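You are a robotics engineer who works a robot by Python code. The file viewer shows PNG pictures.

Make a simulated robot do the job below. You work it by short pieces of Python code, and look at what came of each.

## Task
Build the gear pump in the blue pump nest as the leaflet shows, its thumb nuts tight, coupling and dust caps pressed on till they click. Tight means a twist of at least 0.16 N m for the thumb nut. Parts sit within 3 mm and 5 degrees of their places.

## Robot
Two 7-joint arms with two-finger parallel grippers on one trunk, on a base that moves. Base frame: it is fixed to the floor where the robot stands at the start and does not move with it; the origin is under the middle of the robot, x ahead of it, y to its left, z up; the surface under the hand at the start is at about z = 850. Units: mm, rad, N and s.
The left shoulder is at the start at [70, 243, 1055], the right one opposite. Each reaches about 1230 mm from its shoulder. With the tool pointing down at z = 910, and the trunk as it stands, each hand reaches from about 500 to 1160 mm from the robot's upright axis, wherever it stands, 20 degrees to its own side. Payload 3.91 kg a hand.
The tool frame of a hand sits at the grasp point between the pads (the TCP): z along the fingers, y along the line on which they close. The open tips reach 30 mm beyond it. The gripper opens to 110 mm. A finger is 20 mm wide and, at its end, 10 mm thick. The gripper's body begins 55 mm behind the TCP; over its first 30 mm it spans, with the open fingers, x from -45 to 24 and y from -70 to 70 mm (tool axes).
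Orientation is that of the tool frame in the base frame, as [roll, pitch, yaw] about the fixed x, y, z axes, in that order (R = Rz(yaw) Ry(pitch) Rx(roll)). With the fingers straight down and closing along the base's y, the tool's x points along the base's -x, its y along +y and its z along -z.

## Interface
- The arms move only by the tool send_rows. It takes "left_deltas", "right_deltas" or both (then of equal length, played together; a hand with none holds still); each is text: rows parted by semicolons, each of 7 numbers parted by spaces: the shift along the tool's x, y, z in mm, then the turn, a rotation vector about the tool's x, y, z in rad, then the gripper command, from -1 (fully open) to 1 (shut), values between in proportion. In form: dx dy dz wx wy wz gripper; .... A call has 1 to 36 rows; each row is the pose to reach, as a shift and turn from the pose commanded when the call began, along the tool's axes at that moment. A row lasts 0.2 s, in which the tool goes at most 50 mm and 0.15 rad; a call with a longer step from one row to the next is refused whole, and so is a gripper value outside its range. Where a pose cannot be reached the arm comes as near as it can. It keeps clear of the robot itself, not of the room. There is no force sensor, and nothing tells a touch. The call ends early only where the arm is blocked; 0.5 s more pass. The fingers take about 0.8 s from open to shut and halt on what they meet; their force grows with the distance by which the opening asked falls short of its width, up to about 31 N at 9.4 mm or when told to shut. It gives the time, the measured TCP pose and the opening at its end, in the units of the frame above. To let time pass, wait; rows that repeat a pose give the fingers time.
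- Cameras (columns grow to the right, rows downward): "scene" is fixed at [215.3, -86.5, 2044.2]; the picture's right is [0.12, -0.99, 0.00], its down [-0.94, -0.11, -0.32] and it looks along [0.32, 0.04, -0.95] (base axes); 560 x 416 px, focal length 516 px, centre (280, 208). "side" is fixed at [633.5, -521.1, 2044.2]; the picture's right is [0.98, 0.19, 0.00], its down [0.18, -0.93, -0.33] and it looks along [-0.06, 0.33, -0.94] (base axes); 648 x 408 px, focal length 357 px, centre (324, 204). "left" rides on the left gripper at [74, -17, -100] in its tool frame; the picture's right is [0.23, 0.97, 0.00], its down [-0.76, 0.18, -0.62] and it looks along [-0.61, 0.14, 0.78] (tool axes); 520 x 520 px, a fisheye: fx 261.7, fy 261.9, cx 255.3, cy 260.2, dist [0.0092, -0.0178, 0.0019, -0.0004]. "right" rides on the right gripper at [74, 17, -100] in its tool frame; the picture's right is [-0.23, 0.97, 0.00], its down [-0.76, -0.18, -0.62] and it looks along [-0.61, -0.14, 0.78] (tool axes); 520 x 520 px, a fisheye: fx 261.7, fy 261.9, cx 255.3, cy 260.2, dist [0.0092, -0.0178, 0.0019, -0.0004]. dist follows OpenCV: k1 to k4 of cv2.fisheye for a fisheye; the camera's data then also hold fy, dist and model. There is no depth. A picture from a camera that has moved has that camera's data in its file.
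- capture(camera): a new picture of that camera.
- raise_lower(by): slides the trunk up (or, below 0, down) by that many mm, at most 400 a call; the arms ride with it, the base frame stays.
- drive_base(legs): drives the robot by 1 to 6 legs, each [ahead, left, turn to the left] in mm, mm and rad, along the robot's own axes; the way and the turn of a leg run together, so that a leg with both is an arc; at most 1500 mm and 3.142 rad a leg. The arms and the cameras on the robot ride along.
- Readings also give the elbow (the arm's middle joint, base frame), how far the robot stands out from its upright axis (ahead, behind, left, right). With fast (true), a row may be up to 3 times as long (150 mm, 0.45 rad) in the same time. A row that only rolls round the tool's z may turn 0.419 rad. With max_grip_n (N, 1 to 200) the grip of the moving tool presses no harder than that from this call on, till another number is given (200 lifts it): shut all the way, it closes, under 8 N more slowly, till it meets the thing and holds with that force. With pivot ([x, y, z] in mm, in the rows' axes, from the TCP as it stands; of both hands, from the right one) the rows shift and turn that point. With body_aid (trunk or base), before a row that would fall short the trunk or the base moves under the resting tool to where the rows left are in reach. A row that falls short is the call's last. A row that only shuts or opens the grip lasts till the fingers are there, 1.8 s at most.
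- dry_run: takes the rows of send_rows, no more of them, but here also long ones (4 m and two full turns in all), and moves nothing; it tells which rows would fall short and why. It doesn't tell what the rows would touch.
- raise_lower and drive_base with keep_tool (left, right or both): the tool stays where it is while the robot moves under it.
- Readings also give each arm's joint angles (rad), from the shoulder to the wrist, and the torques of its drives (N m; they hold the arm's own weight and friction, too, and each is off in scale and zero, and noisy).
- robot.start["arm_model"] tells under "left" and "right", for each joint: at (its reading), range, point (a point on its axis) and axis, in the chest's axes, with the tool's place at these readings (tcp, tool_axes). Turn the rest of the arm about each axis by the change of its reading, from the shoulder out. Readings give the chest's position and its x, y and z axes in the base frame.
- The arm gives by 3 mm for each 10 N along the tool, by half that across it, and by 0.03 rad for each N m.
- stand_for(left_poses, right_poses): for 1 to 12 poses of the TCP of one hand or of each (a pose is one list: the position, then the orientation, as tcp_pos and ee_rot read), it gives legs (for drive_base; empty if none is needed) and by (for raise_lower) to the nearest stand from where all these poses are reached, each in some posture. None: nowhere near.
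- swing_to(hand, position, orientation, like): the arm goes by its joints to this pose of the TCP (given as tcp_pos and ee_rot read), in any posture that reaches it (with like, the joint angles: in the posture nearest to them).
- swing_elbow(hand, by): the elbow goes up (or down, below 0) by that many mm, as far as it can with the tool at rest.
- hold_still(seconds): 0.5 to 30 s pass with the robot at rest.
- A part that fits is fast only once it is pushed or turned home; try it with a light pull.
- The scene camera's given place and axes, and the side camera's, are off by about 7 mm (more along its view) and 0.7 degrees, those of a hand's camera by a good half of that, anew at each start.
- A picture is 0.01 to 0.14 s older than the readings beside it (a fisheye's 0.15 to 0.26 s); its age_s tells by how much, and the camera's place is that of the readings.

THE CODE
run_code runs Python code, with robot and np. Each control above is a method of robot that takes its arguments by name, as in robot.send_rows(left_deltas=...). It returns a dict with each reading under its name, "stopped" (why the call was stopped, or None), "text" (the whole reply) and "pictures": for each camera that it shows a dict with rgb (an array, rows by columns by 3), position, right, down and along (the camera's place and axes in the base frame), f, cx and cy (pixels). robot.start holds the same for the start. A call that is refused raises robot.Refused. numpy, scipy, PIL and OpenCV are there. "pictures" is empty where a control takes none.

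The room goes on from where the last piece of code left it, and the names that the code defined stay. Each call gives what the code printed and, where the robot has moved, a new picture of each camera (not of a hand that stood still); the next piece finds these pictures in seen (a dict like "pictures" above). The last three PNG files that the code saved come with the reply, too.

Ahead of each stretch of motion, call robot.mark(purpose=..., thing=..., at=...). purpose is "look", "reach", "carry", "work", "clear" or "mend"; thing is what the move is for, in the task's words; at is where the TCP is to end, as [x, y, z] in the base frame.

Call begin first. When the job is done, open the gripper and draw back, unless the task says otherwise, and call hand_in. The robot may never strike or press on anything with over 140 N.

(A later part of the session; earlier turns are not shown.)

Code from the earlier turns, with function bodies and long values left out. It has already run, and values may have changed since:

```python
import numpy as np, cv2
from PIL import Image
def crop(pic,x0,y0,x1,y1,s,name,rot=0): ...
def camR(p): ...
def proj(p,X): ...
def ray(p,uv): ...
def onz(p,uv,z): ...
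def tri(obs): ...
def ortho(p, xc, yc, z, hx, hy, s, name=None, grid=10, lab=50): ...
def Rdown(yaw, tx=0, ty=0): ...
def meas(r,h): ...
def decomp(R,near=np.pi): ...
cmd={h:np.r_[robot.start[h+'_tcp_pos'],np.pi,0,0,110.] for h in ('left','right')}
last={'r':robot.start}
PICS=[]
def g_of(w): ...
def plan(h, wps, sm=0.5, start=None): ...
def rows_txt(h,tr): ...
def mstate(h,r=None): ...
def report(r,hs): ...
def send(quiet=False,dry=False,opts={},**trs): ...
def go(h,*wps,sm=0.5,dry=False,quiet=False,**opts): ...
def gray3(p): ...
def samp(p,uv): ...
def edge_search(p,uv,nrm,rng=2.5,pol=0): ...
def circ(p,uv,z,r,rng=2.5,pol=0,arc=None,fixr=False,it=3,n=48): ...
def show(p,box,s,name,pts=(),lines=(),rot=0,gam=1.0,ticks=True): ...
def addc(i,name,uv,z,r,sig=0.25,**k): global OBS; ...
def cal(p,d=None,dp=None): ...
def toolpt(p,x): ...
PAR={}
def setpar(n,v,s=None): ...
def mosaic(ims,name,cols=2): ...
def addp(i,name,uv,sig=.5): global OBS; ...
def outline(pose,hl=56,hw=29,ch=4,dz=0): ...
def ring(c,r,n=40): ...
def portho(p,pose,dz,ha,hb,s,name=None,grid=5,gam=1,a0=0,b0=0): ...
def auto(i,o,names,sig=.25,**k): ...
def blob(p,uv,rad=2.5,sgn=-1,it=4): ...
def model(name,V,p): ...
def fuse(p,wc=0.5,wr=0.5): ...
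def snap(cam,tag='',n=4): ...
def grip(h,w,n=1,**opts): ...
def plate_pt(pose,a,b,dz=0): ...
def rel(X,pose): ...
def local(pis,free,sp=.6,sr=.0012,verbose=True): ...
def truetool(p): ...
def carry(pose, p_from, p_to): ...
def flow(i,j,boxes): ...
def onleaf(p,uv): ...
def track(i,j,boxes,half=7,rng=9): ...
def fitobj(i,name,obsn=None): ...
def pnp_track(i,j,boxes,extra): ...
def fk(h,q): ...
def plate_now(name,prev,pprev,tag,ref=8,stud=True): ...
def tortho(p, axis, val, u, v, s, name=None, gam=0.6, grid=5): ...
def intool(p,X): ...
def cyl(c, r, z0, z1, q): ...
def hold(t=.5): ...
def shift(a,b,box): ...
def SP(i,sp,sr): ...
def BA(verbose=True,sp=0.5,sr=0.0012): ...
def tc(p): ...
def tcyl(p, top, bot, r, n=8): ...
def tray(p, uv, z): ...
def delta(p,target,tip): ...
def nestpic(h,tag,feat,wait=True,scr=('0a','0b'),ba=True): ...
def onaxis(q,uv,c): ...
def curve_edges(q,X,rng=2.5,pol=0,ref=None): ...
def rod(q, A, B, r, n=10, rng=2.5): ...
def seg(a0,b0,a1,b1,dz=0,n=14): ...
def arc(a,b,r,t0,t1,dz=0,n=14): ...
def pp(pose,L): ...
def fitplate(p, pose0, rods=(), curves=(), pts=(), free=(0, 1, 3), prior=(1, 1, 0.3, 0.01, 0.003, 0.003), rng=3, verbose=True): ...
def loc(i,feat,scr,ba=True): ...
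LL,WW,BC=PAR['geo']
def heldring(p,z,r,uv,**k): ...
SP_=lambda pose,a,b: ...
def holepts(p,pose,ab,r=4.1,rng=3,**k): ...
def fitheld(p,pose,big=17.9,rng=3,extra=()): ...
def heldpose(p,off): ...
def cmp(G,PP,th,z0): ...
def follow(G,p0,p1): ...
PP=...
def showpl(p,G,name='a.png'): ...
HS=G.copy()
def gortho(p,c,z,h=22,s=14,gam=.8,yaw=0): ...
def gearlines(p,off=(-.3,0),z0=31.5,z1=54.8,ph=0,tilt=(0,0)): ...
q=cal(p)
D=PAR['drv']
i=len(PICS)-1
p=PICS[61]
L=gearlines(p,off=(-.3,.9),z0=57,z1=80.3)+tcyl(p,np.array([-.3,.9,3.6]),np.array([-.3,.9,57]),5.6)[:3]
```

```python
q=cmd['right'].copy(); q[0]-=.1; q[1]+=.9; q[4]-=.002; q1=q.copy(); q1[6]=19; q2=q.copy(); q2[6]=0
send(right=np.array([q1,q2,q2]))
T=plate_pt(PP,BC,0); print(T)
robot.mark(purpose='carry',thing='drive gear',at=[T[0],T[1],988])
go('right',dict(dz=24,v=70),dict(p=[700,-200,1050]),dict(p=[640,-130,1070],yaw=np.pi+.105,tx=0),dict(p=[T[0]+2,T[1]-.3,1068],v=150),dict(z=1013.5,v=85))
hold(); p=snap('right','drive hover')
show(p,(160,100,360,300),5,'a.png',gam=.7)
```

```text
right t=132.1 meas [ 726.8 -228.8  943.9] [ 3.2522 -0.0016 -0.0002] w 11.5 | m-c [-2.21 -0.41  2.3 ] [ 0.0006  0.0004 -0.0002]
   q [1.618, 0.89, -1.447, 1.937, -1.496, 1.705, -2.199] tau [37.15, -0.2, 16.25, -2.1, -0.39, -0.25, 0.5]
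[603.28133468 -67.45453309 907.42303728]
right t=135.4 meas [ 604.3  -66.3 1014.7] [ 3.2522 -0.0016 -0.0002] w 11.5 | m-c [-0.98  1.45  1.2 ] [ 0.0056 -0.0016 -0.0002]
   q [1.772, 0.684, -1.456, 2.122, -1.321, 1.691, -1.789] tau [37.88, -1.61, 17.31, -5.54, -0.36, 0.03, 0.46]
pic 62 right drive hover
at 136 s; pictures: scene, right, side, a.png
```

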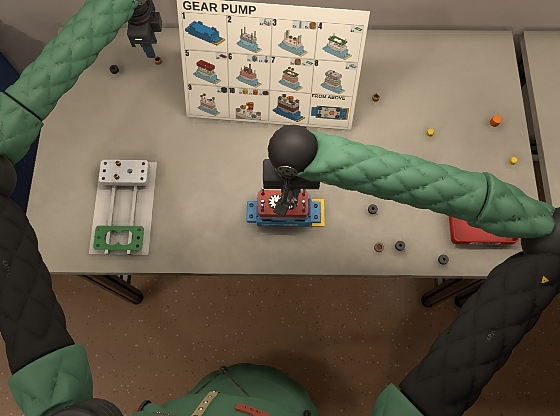

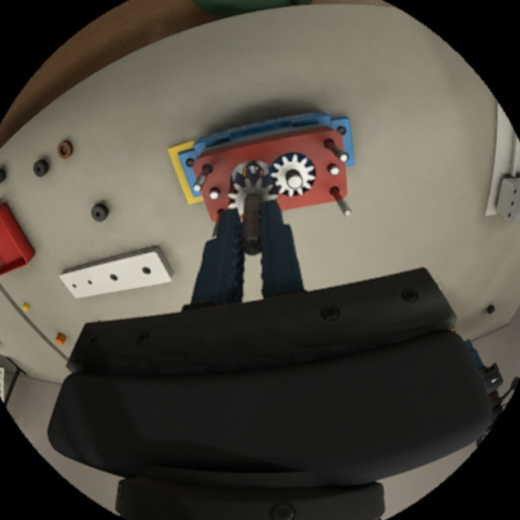

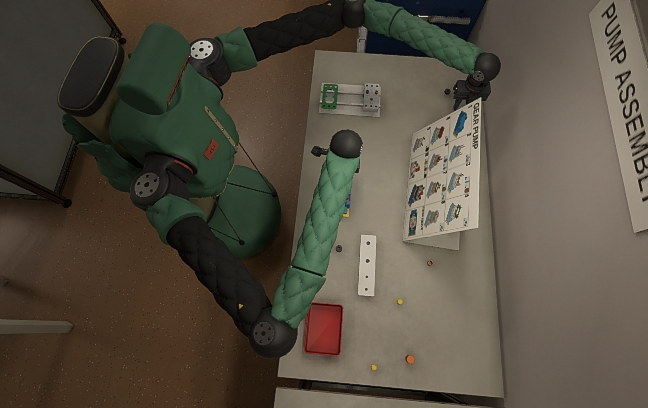

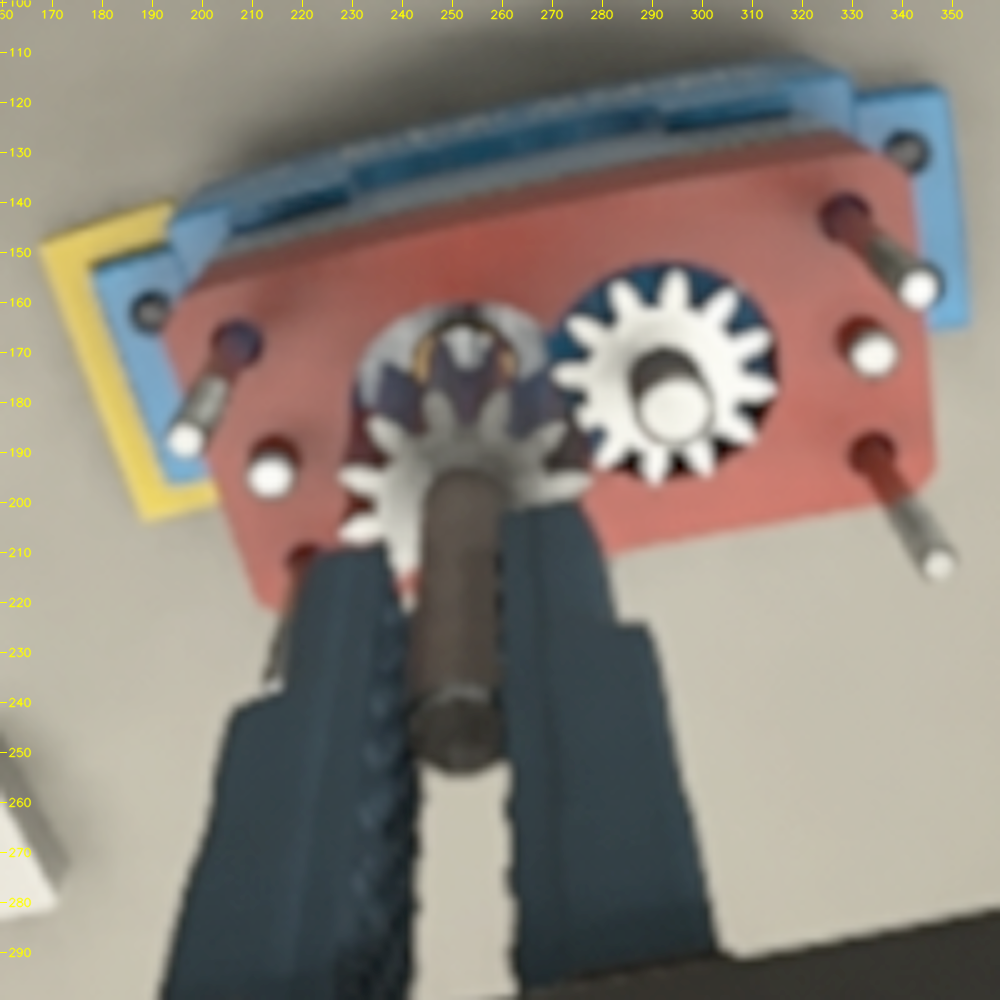

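```python
p=PICS[62]
loc(62,{},['0a','1a'],ba=False); q=cal(p)
for nm,X,r,arc_,pol in [('dwL',plate_pt(PP,-LL,0,28.2),3.2,None,-1),('dwR',plate_pt(PP,LL,0,28.2),3.2,None,-1),('boreL',plate_pt(HS,-BC,0),17.9,(60,230),0),('boreR',plate_pt(HS,BC,0),17.9,(140,260),0),('idltop',plate_pt(PP,-BC,0,36.3),5.6,None,-1)]:
    c=circ(q,X,X[2],r,rng=3,pol=pol,arc=arc_,fixr=arc_ is not None); print(nm,np.round(c['c'],2),np.round(c['c']-X,2),round(c['r'],2),round(c['rms'],2))
from scipy.ndimage import map_coordinates
def phase(q,c,rs=(13.5,14.5,15.5),a0=0,a1=360,N=12):
    g=q['rgb'].astype(float).mean(2); a=np.radians(np.arange(a0,a1,1.)); S=0
    for r in rs:
        uv=proj(q,np.stack([c[0]+r*np.cos(a),c[1]+r*np.sin(a),c[2]+0*a],1)); v=map_coordinates(g,[uv[:,1],uv[:,0]],order=1); S=S+((v-v.mean())*np.exp(1j*N*a)).mean()
    return np.angle(S)/N,abs(S)/len(rs)
ci=plate_pt(PP,-BC,0,23.3)+[0,.3,0]
print('idler phase',phase(q,ci),phase(q,ci,a0=60,a1=240),phase(q,ci,a0=-30,a1=120))
t,R=truetool(p); cd=t+R@np.array([-.3,0,57.5]); print(cd,'drive phase',phase(q,cd,a0=110,a1=290),phase(q,cd,a0=200,a1=290))
def gearw(q,c,ph):
    a=[[c[0]+r*np.cos(ph+k*np.pi/6+dt),c[1]+r*np.sin(ph+k*np.pi/6+dt),c[2]] for k in range(13) for dt,r in ((-.16,11.3),(-.04,17),(.04,17),(.16,11.3))]
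    return proj(q,np.array(a))
L=[(proj(q,ring(plate_pt(PP,BC,0),r)),1) for r in (6.2,8.5)]+[(proj(q,ring(plate_pt(HS,s*BC,0),17.9)),2) for s in(-1,1)]+gearlines(p,off=(-.3,0),z0=57.5,z1=80.8)+[(gearw(q,ci,phase(q,ci)[0]),3)]+tcyl(p,np.array([-.3,0,4]),np.array([-.3,0,57]),5.6)[:3]
show(p,(215,145,325,260),10,'a.png',lines=L,gam=.7)
show(p,(215,145,325,215),10,'b.png',gam=.7)
```

```text
true-cmd [-0.44  0.58  2.  ] [ 0.0064 -0.0019 -0.0006]
dwL [597.42  -5.46 935.62] [0.51 1.07 0.  ] 2.82 0.09
dwR [607.28 -97.52 935.62] [0.8  0.43 0.  ] 2.87 0.09
boreL [600.5  -36.85 929.46] [ 0.4  -0.33  0.  ] 17.9 0.19
boreR [603.25 -66.9  929.53] [-0.07  0.05  0.  ] 17.9 0.12
idltop [600.56 -36.86 943.72] [0.46 0.17 0.  ] 4.53 0.08
idler phase (np.float64(-0.1730895848365409), np.float64(39.91488791432802)) (np.float64(-0.19005988927108666), np.float64(42.4720603369616)) (np.float64(-0.20240836994512626), np.float64(47.648408233214894))
[605.16929396 -67.25217504 957.99958578] drive phase (np.float64(0.13697128302719377), np.float64(26.81512644575388)) (np.float64(0.153531121828696), np.float64(40.311202292927305))
at 136 s; pictures: a.png, b.png
```

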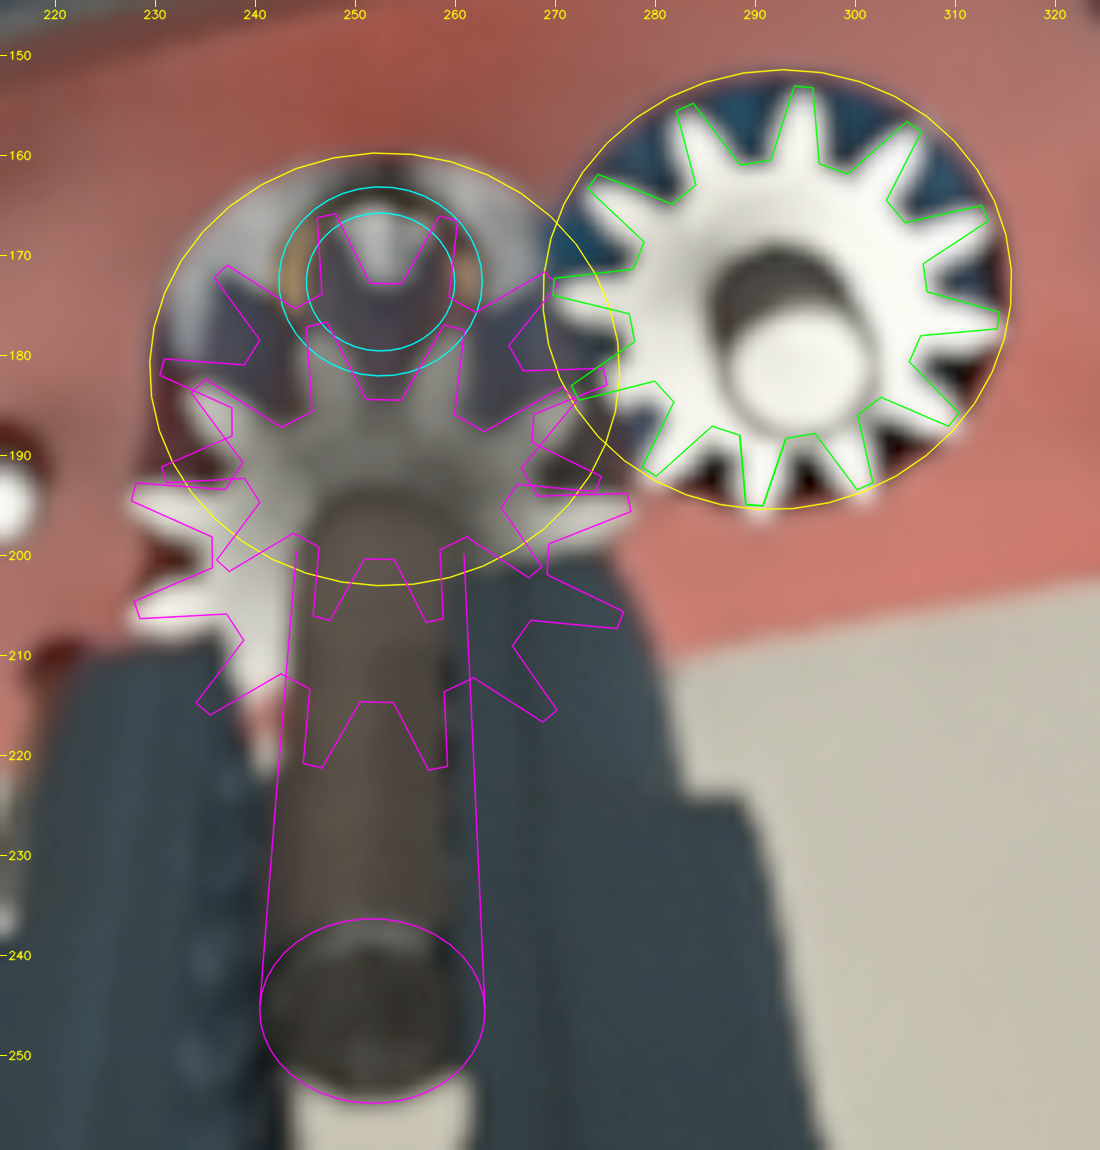

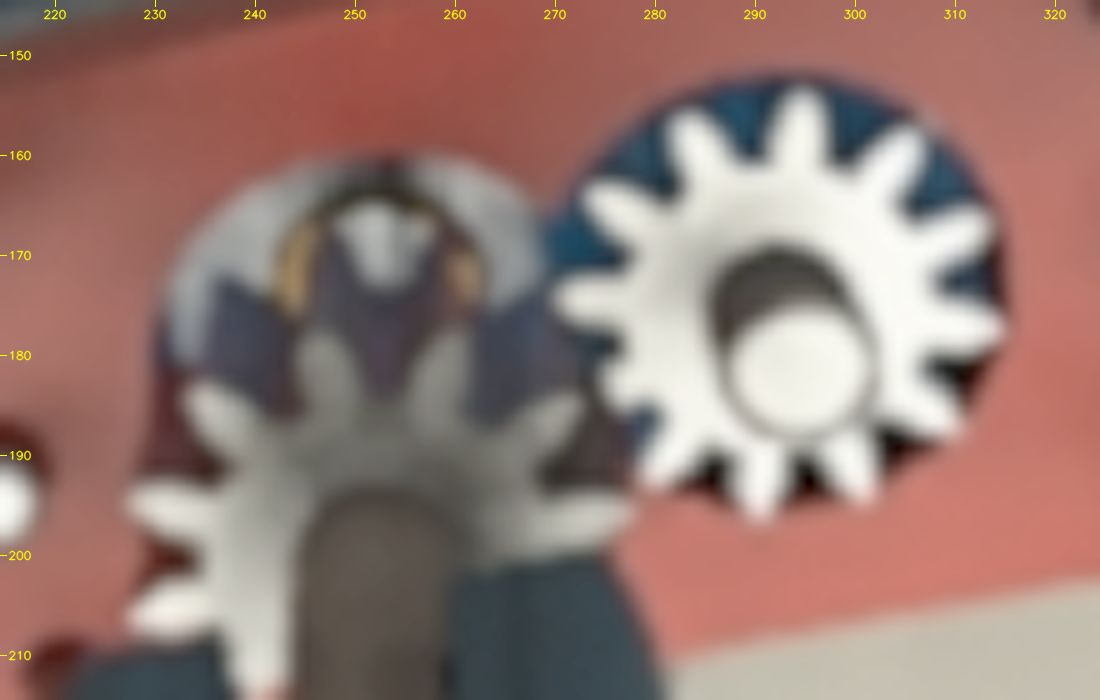

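```python
go('right',dict(dx=-1.9,dz=-2.3,v=12),sm=.2)
hold(); p=snap('right','drive rim'); i=len(PICS)-1
def fitgear(q,c,a0=0,a1=360):
    # centre and phase from the match with a tooth pattern
    g=cv2.GaussianBlur(q['rgb'].astype(float).mean(2),(0,0),.5); a=np.radians(np.arange(a0,a1,1.))
    best=None
    def sc(x):
        S=0
        for r,w in ((11.5,.5),(12.5,.8),(13.5,1),(14.5,1),(15.5,1),(16.3,.6)):
            uv=proj(q,np.stack([x[0]+r*np.cos(a),x[1]+r*np.sin(a),c[2]+0*a],1)); v=map_coordinates(g,[uv[:,1],uv[:,0]],order=1); S=S+w*((v-v.mean())*np.exp(12j*a)).mean()
        return S
    from scipy.optimize import minimize
    s=minimize(lambda x:-abs(sc(x)),c[:2],method='Nelder-Mead',options=dict(initial_simplex=np.array(c[:2])+np.array([[0,0],[.5,0],[0,.5]]),xatol=.02))
    return np.r_[s.x,c[2]],np.angle(sc(s.x))/12
def look_drive(i):
    p=PICS[i]; loc(i,{},['0a','1a'],ba=False); q=cal(p)
    for nm,X,r,arc_,pol in [('dwL',plate_pt(PP,-LL,0,28.2),3.2,None,-1),('dwR',plate_pt(PP,LL,0,28.2),3.2,None,-1),('boreL',plate_pt(HS,-BC,0),17.9,(60,230),0),('boreR',plate_pt(HS,BC,0),17.9,(140,260),0),('idltop',plate_pt(PP,-BC,0,36.3),5.6,None,-1)]:
        c=circ(q,X,X[2],r,rng=3,pol=pol,arc=arc_,fixr=arc_ is not None); print(nm,np.round(c['c'],2),np.round(c['c']-X,2),round(c['r'],2),round(c['rms'],2))
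    print('idler',fitgear(q,ci,-60,240))
    t,R=truetool(p); cd=t+R@np.array([-.7,0,57.5]); print('drive',cd,fitgear(q,cd,110,290))
    L=[(proj(q,ring(plate_pt(HS,s*BC,0),17.9)),2) for s in(-1,1)]+gearlines(p,off=(-.7,0),z0=57.5,z1=80.8)[:1]+tcyl(p,np.array([-.3,0,4]),np.array([-.7,0,57]),5.6)[:3]
    show(p,(215,145,325,260),9,'a.png',lines=L,gam=.7)
look_drive(i)
```

```text
right t=136.8 meas [ 600.7  -67.5 1012.8] [ 3.2522 -0.0016 -0.0002] w 11.5 | m-c [-2.68  0.25  1.6 ] [ 0.0056 -0.0016 -0.0002]
   q [1.772, 0.686, -1.456, 2.129, -1.321, 1.691, -1.784] tau [36.93, -3.09, 16.67, -4.73, -0.43, -0.02, 0.45]
pic 63 right drive rim
true-cmd [-1.77  0.44  3.08] [ 0.0064 -0.0018 -0.0005]
dwL [597.5   -5.51 935.62] [0.59 1.02 0.  ] 2.83 0.07
dwR [607.41 -97.6  935.62] [0.94 0.36 0.  ] 2.84 0.07
boreL [600.59 -36.79 929.46] [ 0.48 -0.26  0.  ] 17.9 0.2
boreR [603.2  -67.12 929.53] [-0.11 -0.18  0.  ] 17.9 0.15
idltop [600.64 -36.86 943.72] [0.55 0.17 0.  ] 4.57 0.1
idler (array([601.02097789, -36.71342199, 930.72303728]), np.float64(-0.167319891333936))
drive [602.33332922 -67.34345541 956.77618335] (array([602.4576518 , -67.3833278 , 956.77618335]), np.float64(0.11981503803242848))
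at 137 s; pictures: scene, right, side, a.png
```

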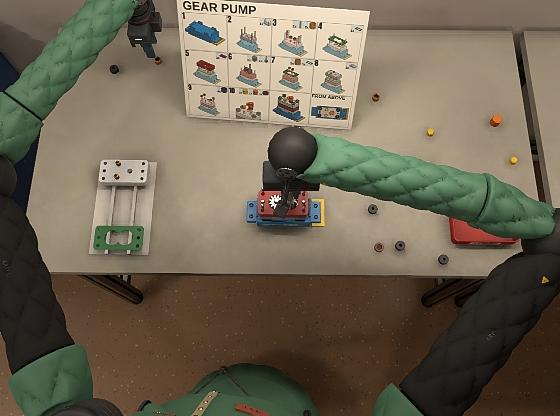

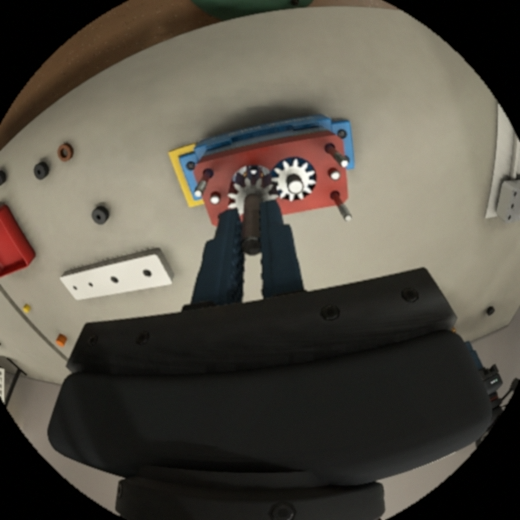

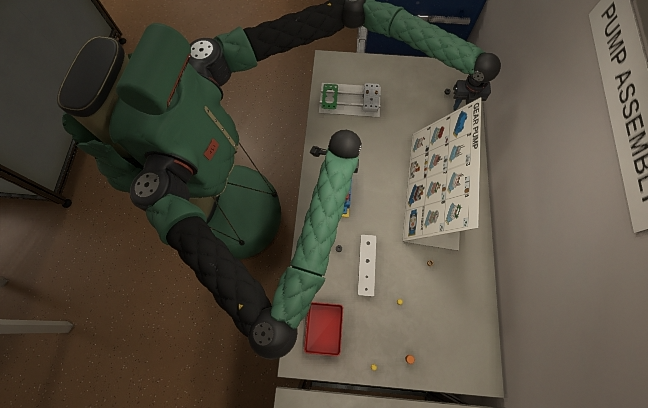

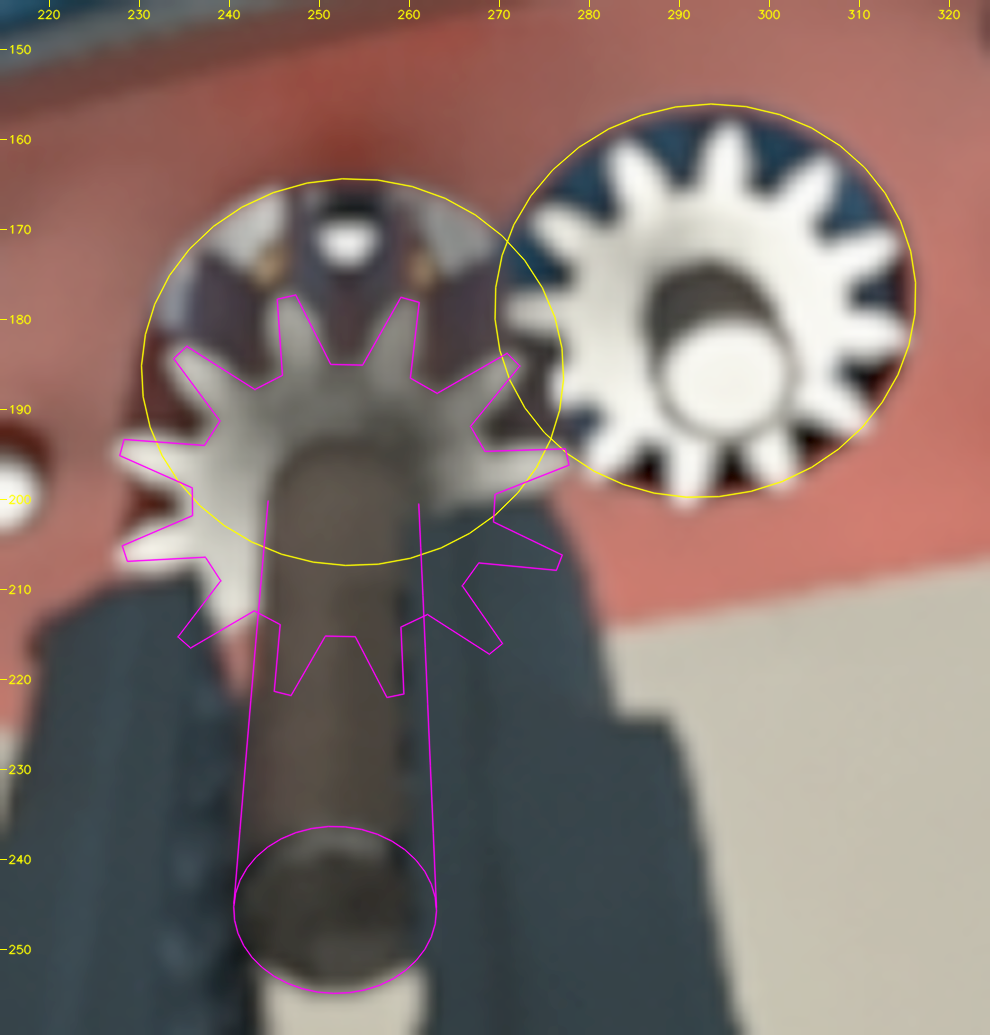

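```python
go('right',dict(dx=1.1,dy=.15,dz=-.8,t=.2),dict(dz=-10.2,v=13),sm=.2)
hold(); p=snap('right','drive in'); i=len(PICS)-1
look_drive(i)
```

```text
right t=138.8 meas [ 602.8  -68.2 1001.1] [ 3.2522 -0.0016 -0.0002] w 11.5 | m-c [-1.68 -0.6   0.9 ] [ 0.0056 -0.0016 -0.0002]
   q [1.756, 0.688, -1.471, 2.136, -1.344, 1.676, -1.784] tau [38.01, -0.78, 17.13, -5.38, -0.33, -0.05, 0.52]
pic 64 right drive in
true-cmd [-1.44  0.42  2.72] [ 0.006  -0.0021 -0.0003]
dwL [597.51  -5.59 935.62] [0.61 0.93 0.  ] 2.84 0.09
dwR [607.46 -97.87 935.62] [0.99 0.09 0.  ] 2.88 0.08
boreL [600.59 -36.81 929.46] [ 0.49 -0.29  0.  ] 17.9 0.17
boreR [603.68 -67.1  929.53] [ 0.36 -0.16  0.  ] 17.9 0.06
idltop [600.56 -36.86 943.72] [0.46 0.17 0.  ] 4.61 0.09
idler (array([600.94421443, -36.71739608, 930.72303728]), np.float64(-0.17447276085471217))
drive [603.75890539 -67.22176995 945.4164334 ] (array([603.85270387, -67.2677456 , 945.4164334 ]), np.float64(0.12140664732759564))
at 139 s; pictures: scene, right, side, a.png
```

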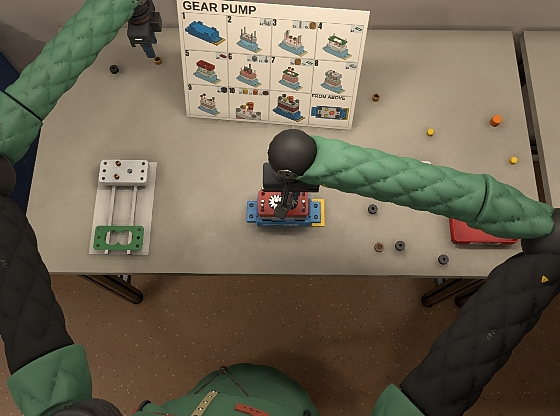

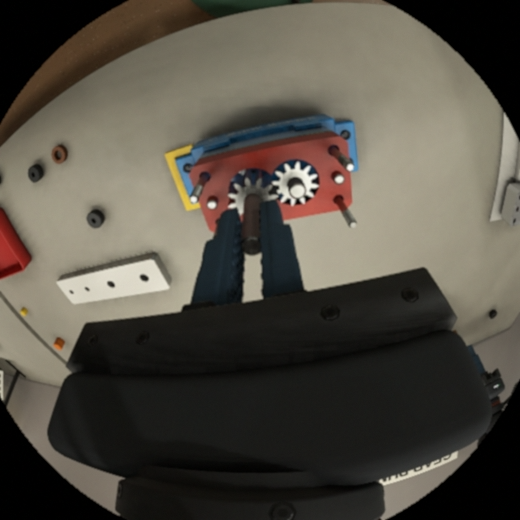

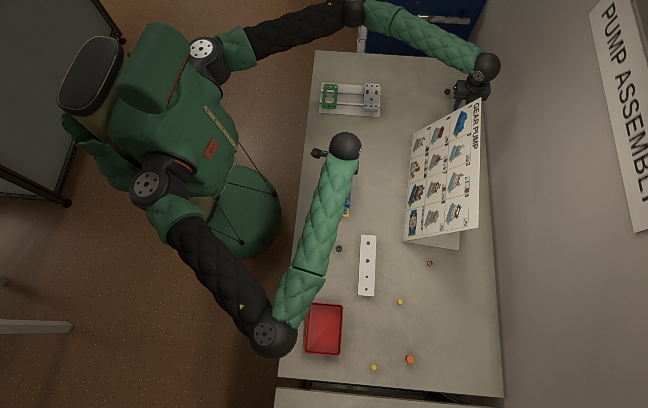

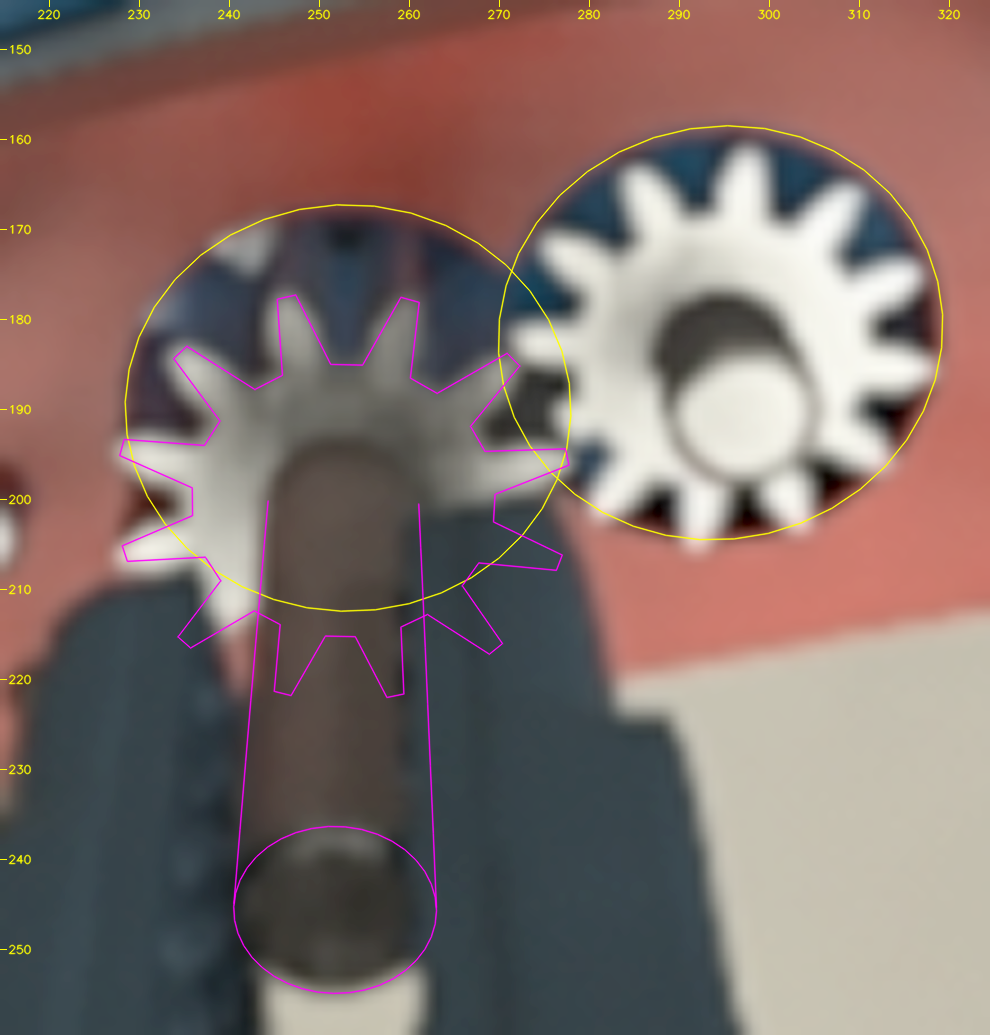

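```python
go('right',dict(dx=-.3,dz=-14.4,v=15),sm=.2)
hold(); p=snap('right','drive down'); i=len(PICS)-1
look_drive(i)
```

```text
right t=140.8 meas [601.6 -67.6 986.8] [ 3.2522 -0.0016 -0.0002] w 11.5 | m-c [-2.58  0.    1.  ] [ 0.0056 -0.0016 -0.0002]
   q [1.738, 0.689, -1.48, 2.145, -1.367, 1.665, -1.782] tau [37.63, -1.51, 16.41, -4.69, -0.54, -0.13, 0.57]
pic 65 right drive down
true-cmd [-1.52  0.33  2.17] [ 0.0064 -0.0012 -0.0001]
dwL [597.4   -5.72 935.62] [0.5  0.81 0.  ] 2.92 0.06
dwR [607.23 -97.95 935.62] [0.76 0.01 0.  ] 2.91 0.11
boreL [600.46 -37.1  929.46] [ 0.36 -0.57  0.  ] 17.9 0.17
boreR [603.59 -67.07 929.53] [ 0.27 -0.13  0.  ] 17.9 0.14
idltop [600.42 -36.88 943.72] [0.32 0.15 0.  ] 4.66 0.13
idler (array([600.7751756 , -36.75970177, 930.72303728]), np.float64(-0.18174008279837772))
drive [603.35790563 -67.26811565 930.47018332] (array([603.54838453, -67.68751881, 930.47018332]), np.float64(0.10518301044873012))
at 141 s; pictures: scene, right, side, a.png
```

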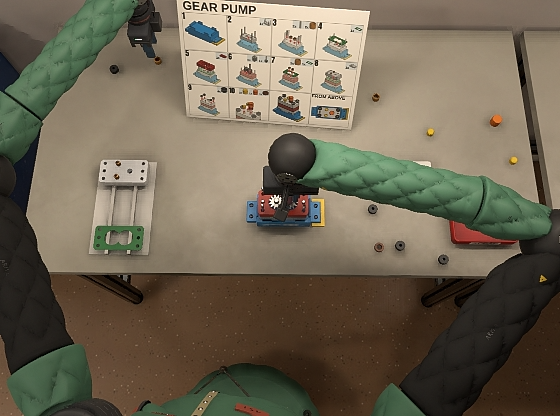

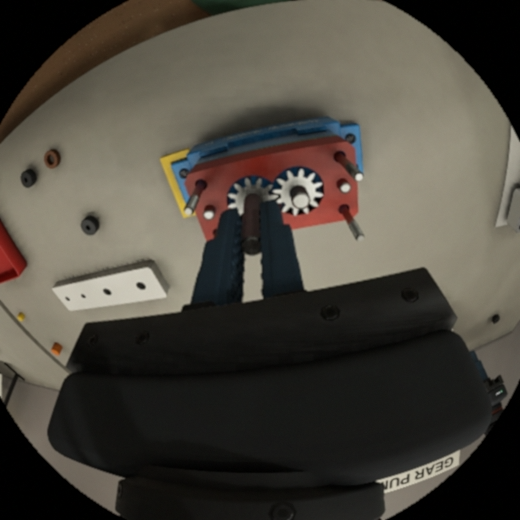

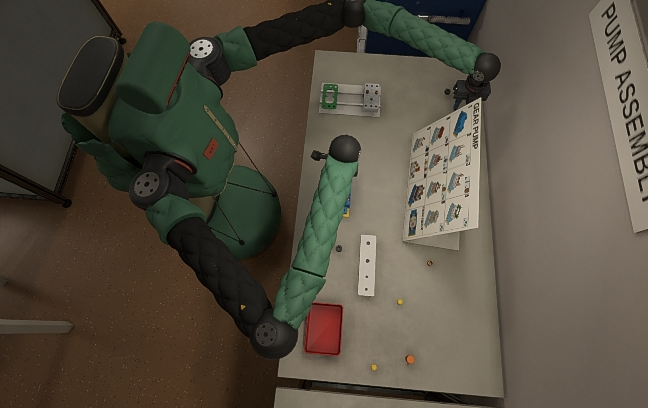

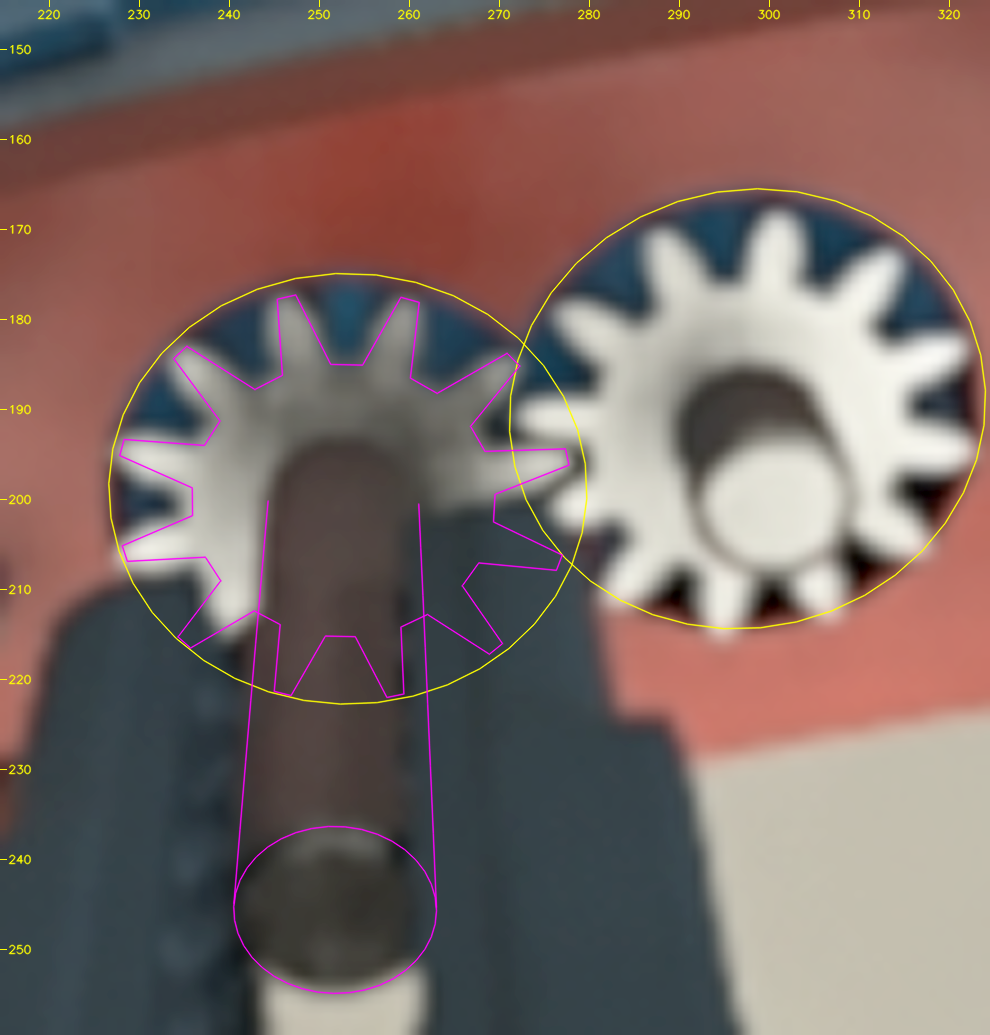

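```python
ps=snap('scene'); pd=snap('side')
a=show(ps,(320,0,420,140),7,None); b=show(pd,(390,150,490,290),7,None)
Image.fromarray(np.hstack([a,b])).save('a.png')
p=PICS[65]
for uv in [(66,367),(86,322),(425,267),(455,317),(50,430),(490,400),(463,335),(68,378)]: print(uv,[np.round(tray(p,uv,z),1) for z in (-55,-70,-85)])
p=PICS[55]; tc(p); q=cal(p)
c=circ(q,(260.5,191),863,8.5,pol=0,arc=None); print(c['c'],c['r'],c['rms'],intool(p,c['c']))
show(p,(230,160,290,220),12,'b.png',lines=cyl(c['c'],8.5,849.3,863,q)+[proj(q,ring(c['c'],6.2))])
```

```text
pic 66 scene 
pic 67 side 
(66, 367) [array([ -10.6, -103.5,  -55. ]), array([ 15.5, -64.8, -70. ]), array([ 41.5, -26.1, -85. ])]
(86, 322) [array([ 22.7, -54.3, -55. ]), array([ 38.2, -31.2, -70. ]), array([ 53.8,  -8. , -85. ])]
(425, 267) [array([ 22.2,  55.4, -55. ]), array([ 37.9,  43.9, -70. ]), array([ 53.6,  32.4, -85. ])]
(455, 317) [array([ -8.9,  77.7, -55. ]), array([ 16.6,  59.2, -70. ]), array([ 42.1,  40.6, -85. ])]
(50, 430) [array([-309.8, -523.9,  -55. ]), array([-189.3, -352.4,  -70. ]), array([ -68.7, -181. ,  -85. ])]
(490, 400) [array([-271.5,  261.7,  -55. ]), array([-163.,  185.,  -70.]), array([-54.6, 108.4, -85. ])]
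(463, 335) [array([-26.9,  89.8, -55. ]), array([  4.3,  67.5, -70. ]), array([ 35.5,  45.1, -85. ])]
(68, 378) [array([ -23.8, -116.6,  -55. ]), array([  6.4, -73.8, -70. ]), array([ 36.7, -31. , -85. ])]
true-cmd [-3.08 -1.65  1.76] [-0.0009  0.0021 -0.0019]
[982.4336849  327.31028534 863.        ] 7.4491835576135985 0.21389926558694428 [-0.26101131 -0.60366182 73.75614443]
at 141 s; pictures: a.png, b.png
```

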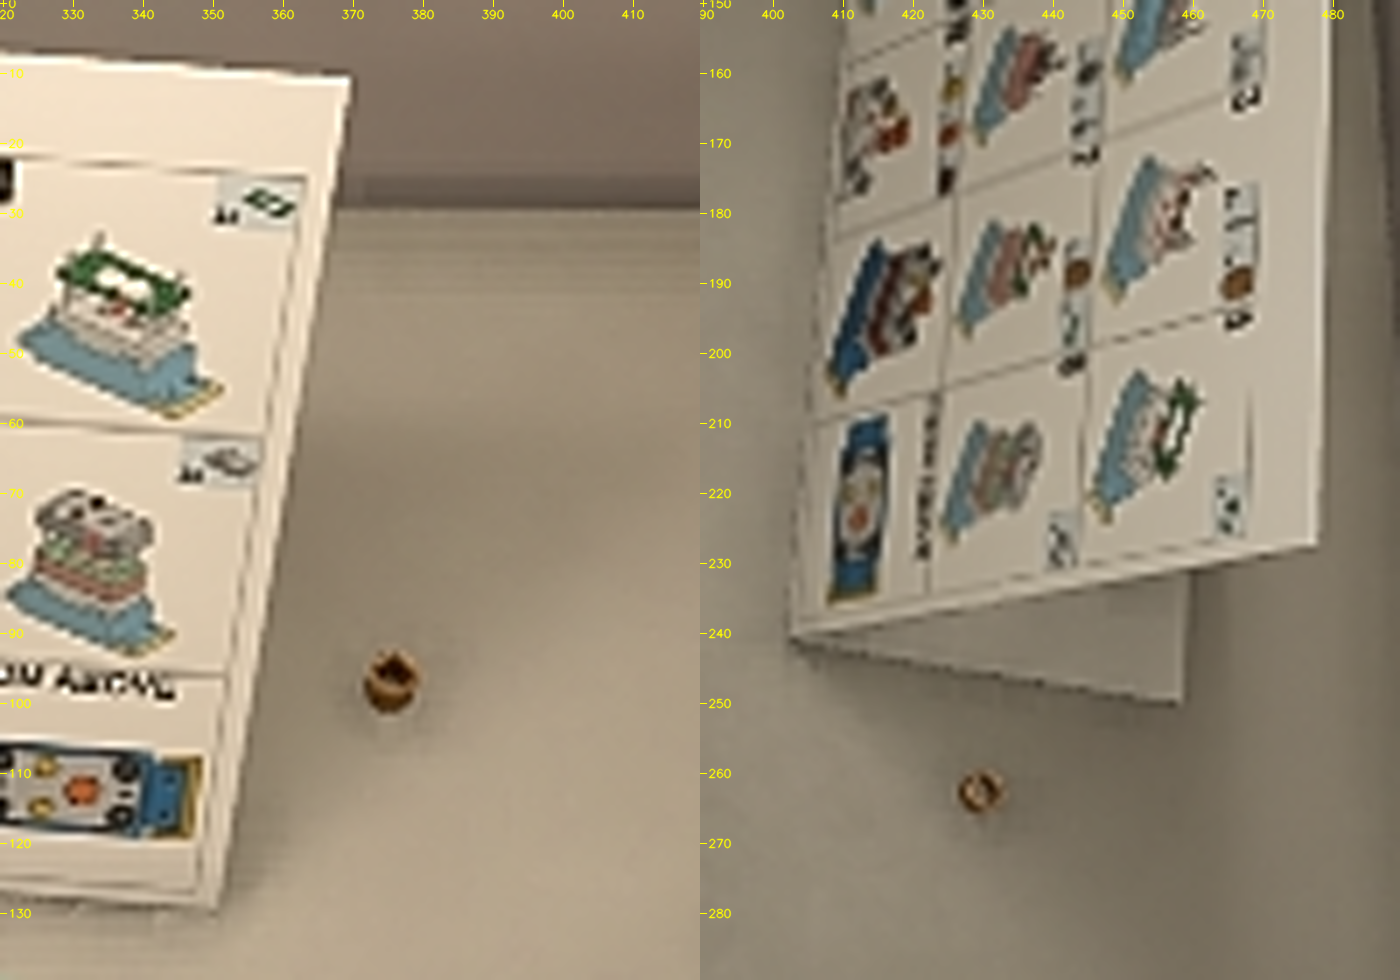

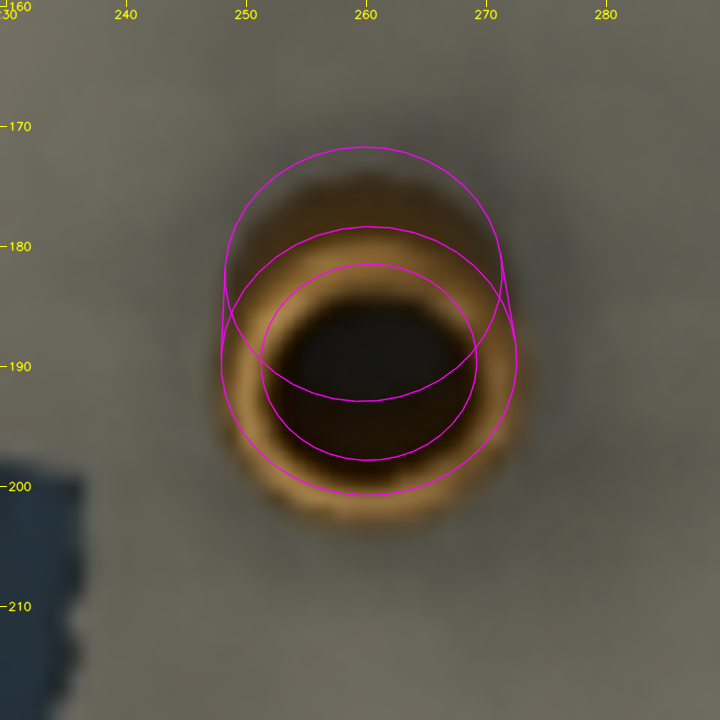

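```python
qs,qd=cal(ps),cal(pd)
for a,b in [((350.5,129),(402.5,240.5)),((369.5,10.5),(477.5,227.5)),((375.4,96.3),(429.5,262.2))]: print(tri([(qs,np.array(a)),(qd,np.array(b))]))
print(onz(qd,np.array([458.5,249.5]),851), onz(qs,np.array([375.4,96.2]),863))
p=PICS[55]; q=cal(p)
for r,pol in ((6.2,1),(8.5,-1)):
    c=circ(q,(260.3,191.7),863,r,pol=pol,rng=1.5); print(c['c'],c['r'],c['rms'],intool(p,c['c']))
print(mstate('left'),cmd['left'])
# what the wrist looks like beside the leaflet
for h in ('right',):
    print(last['r'][h+'_elbow'] if h+'_elbow' in last['r'] else [k for k in last['r']])
```

```text
(array([ 841.48921952, -197.23104317,  857.53251253]), [array([-0.1, -0.2]), array([-0.2,  0.1])])
(array([ 990.87263016, -193.91404182, 1115.53727244]), [array([0.2, 0.4]), array([ 0.3, -0.2])])
(array([ 937.37798209, -254.29076963,  864.9837793 ]), [array([0.2, 0.2]), array([ 0.2, -0.1])])
[1032.53576745 -190.04910612  851.        ] [ 939.56474482 -254.09326286  863.        ]
[983.20082503 325.64185031 863.        ] 6.297496757586622 0.06461423430264873 [-2.00112728 -0.01700777 73.75973285]
[983.12351986 325.84048147 863.        ] 8.109510311972993 0.12433239439101079 [-1.79544334 -0.07290423 73.75937466]
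[984.         329.8        936.           1.6770023   -0.00050752  -0.00467278  31.6       ] [985.72692122 329.27279875 935.           1.67753223  -0.002       -0.003       32.        ]
[504.4, -557.6, 1131.3]
at 141 s; pictures: none, as the robot has not moved
```

```python
print(Rdown(np.pi,.07,0)@[0,0,-100])
robot.mark(purpose='clear',thing='drive gear',at=[603,-67,1028])
send(right=np.array([np.r_[cmd['right'][:6],24]]),quiet=True)
B3=np.array([938.4,-254.4,863.]); 
robot.mark(purpose='reach',thing='upper bushings',at=[B3[0],B3[1]-1.6,886.5])
tR=plan('right',[dict(dz=14,v=70),dict(dz=30,v=150),dict(p=[820,-280,1000],yaw=np.pi+.03,w=32),dict(p=[936,-284,950],tx=.07),dict(p=[B3[0]+2.2,B3[1]-3.6,915],v=110),dict(dy=.7,z=902,v=60)])
d=delta(PICS[55],[983.15,325.7,863],[0,0,23.5]); print(d)
tL=plan('left',[dict(dx=d[0],dy=d[1],dz=-20,dty=.003,v=60),dict(dz=d[2]+20,v=50)])
send(right=tR,dry=True)
send(right=tR,left=tL)
hold(); pr=snap('right','bu3 hover'); pl=snap('left','bu4 around')
show(pr,(0,0,520,520),2,'a.png',gam=.7)
a=show(pr,(205,160,305,260),7,None,gam=.7); b=show(pl,(205,170,305,270),7,None,gam=.7); Image.fromarray(np.hstack([a,b])).save('b.png')
```

```text
[-0.         -6.99428473 99.75510003]
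[  0.39089963  -1.92796552 -50.25839006]
18 rows; every row is in reach
right t=146.6 meas [ 938.  -257.4  902.9] [3.1711 0.0645 0.0039] w 31.6 | m-c [-2.6 -0.1  0.9] [-0.0005 -0.0055  0.0039]
   q [1.614, 0.677, -1.536, 1.351, -1.504, 1.592, -2.494] tau [48.77, -0.79, 17.08, -2.42, -0.16, 0.09, 0.56]
left t=146.6 meas [985.1 325.6 885.3] [ 1.677  -0.0005  0.0046] w 31.6 | m-c [-1.02 -1.74  0.56] [-0.0005  0.0015  0.0046]
   q [1.585, 0.653, -1.518, 1.173, 1.555, -1.625, -0.944] tau [36.58, -2.53, 20.08, 0.84, 0.0, -0.06, 0.24]
pic 68 right bu3 hover
pic 69 left bu4 around
at 147 s; pictures: scene, right, left, side, a.png, b.png
```

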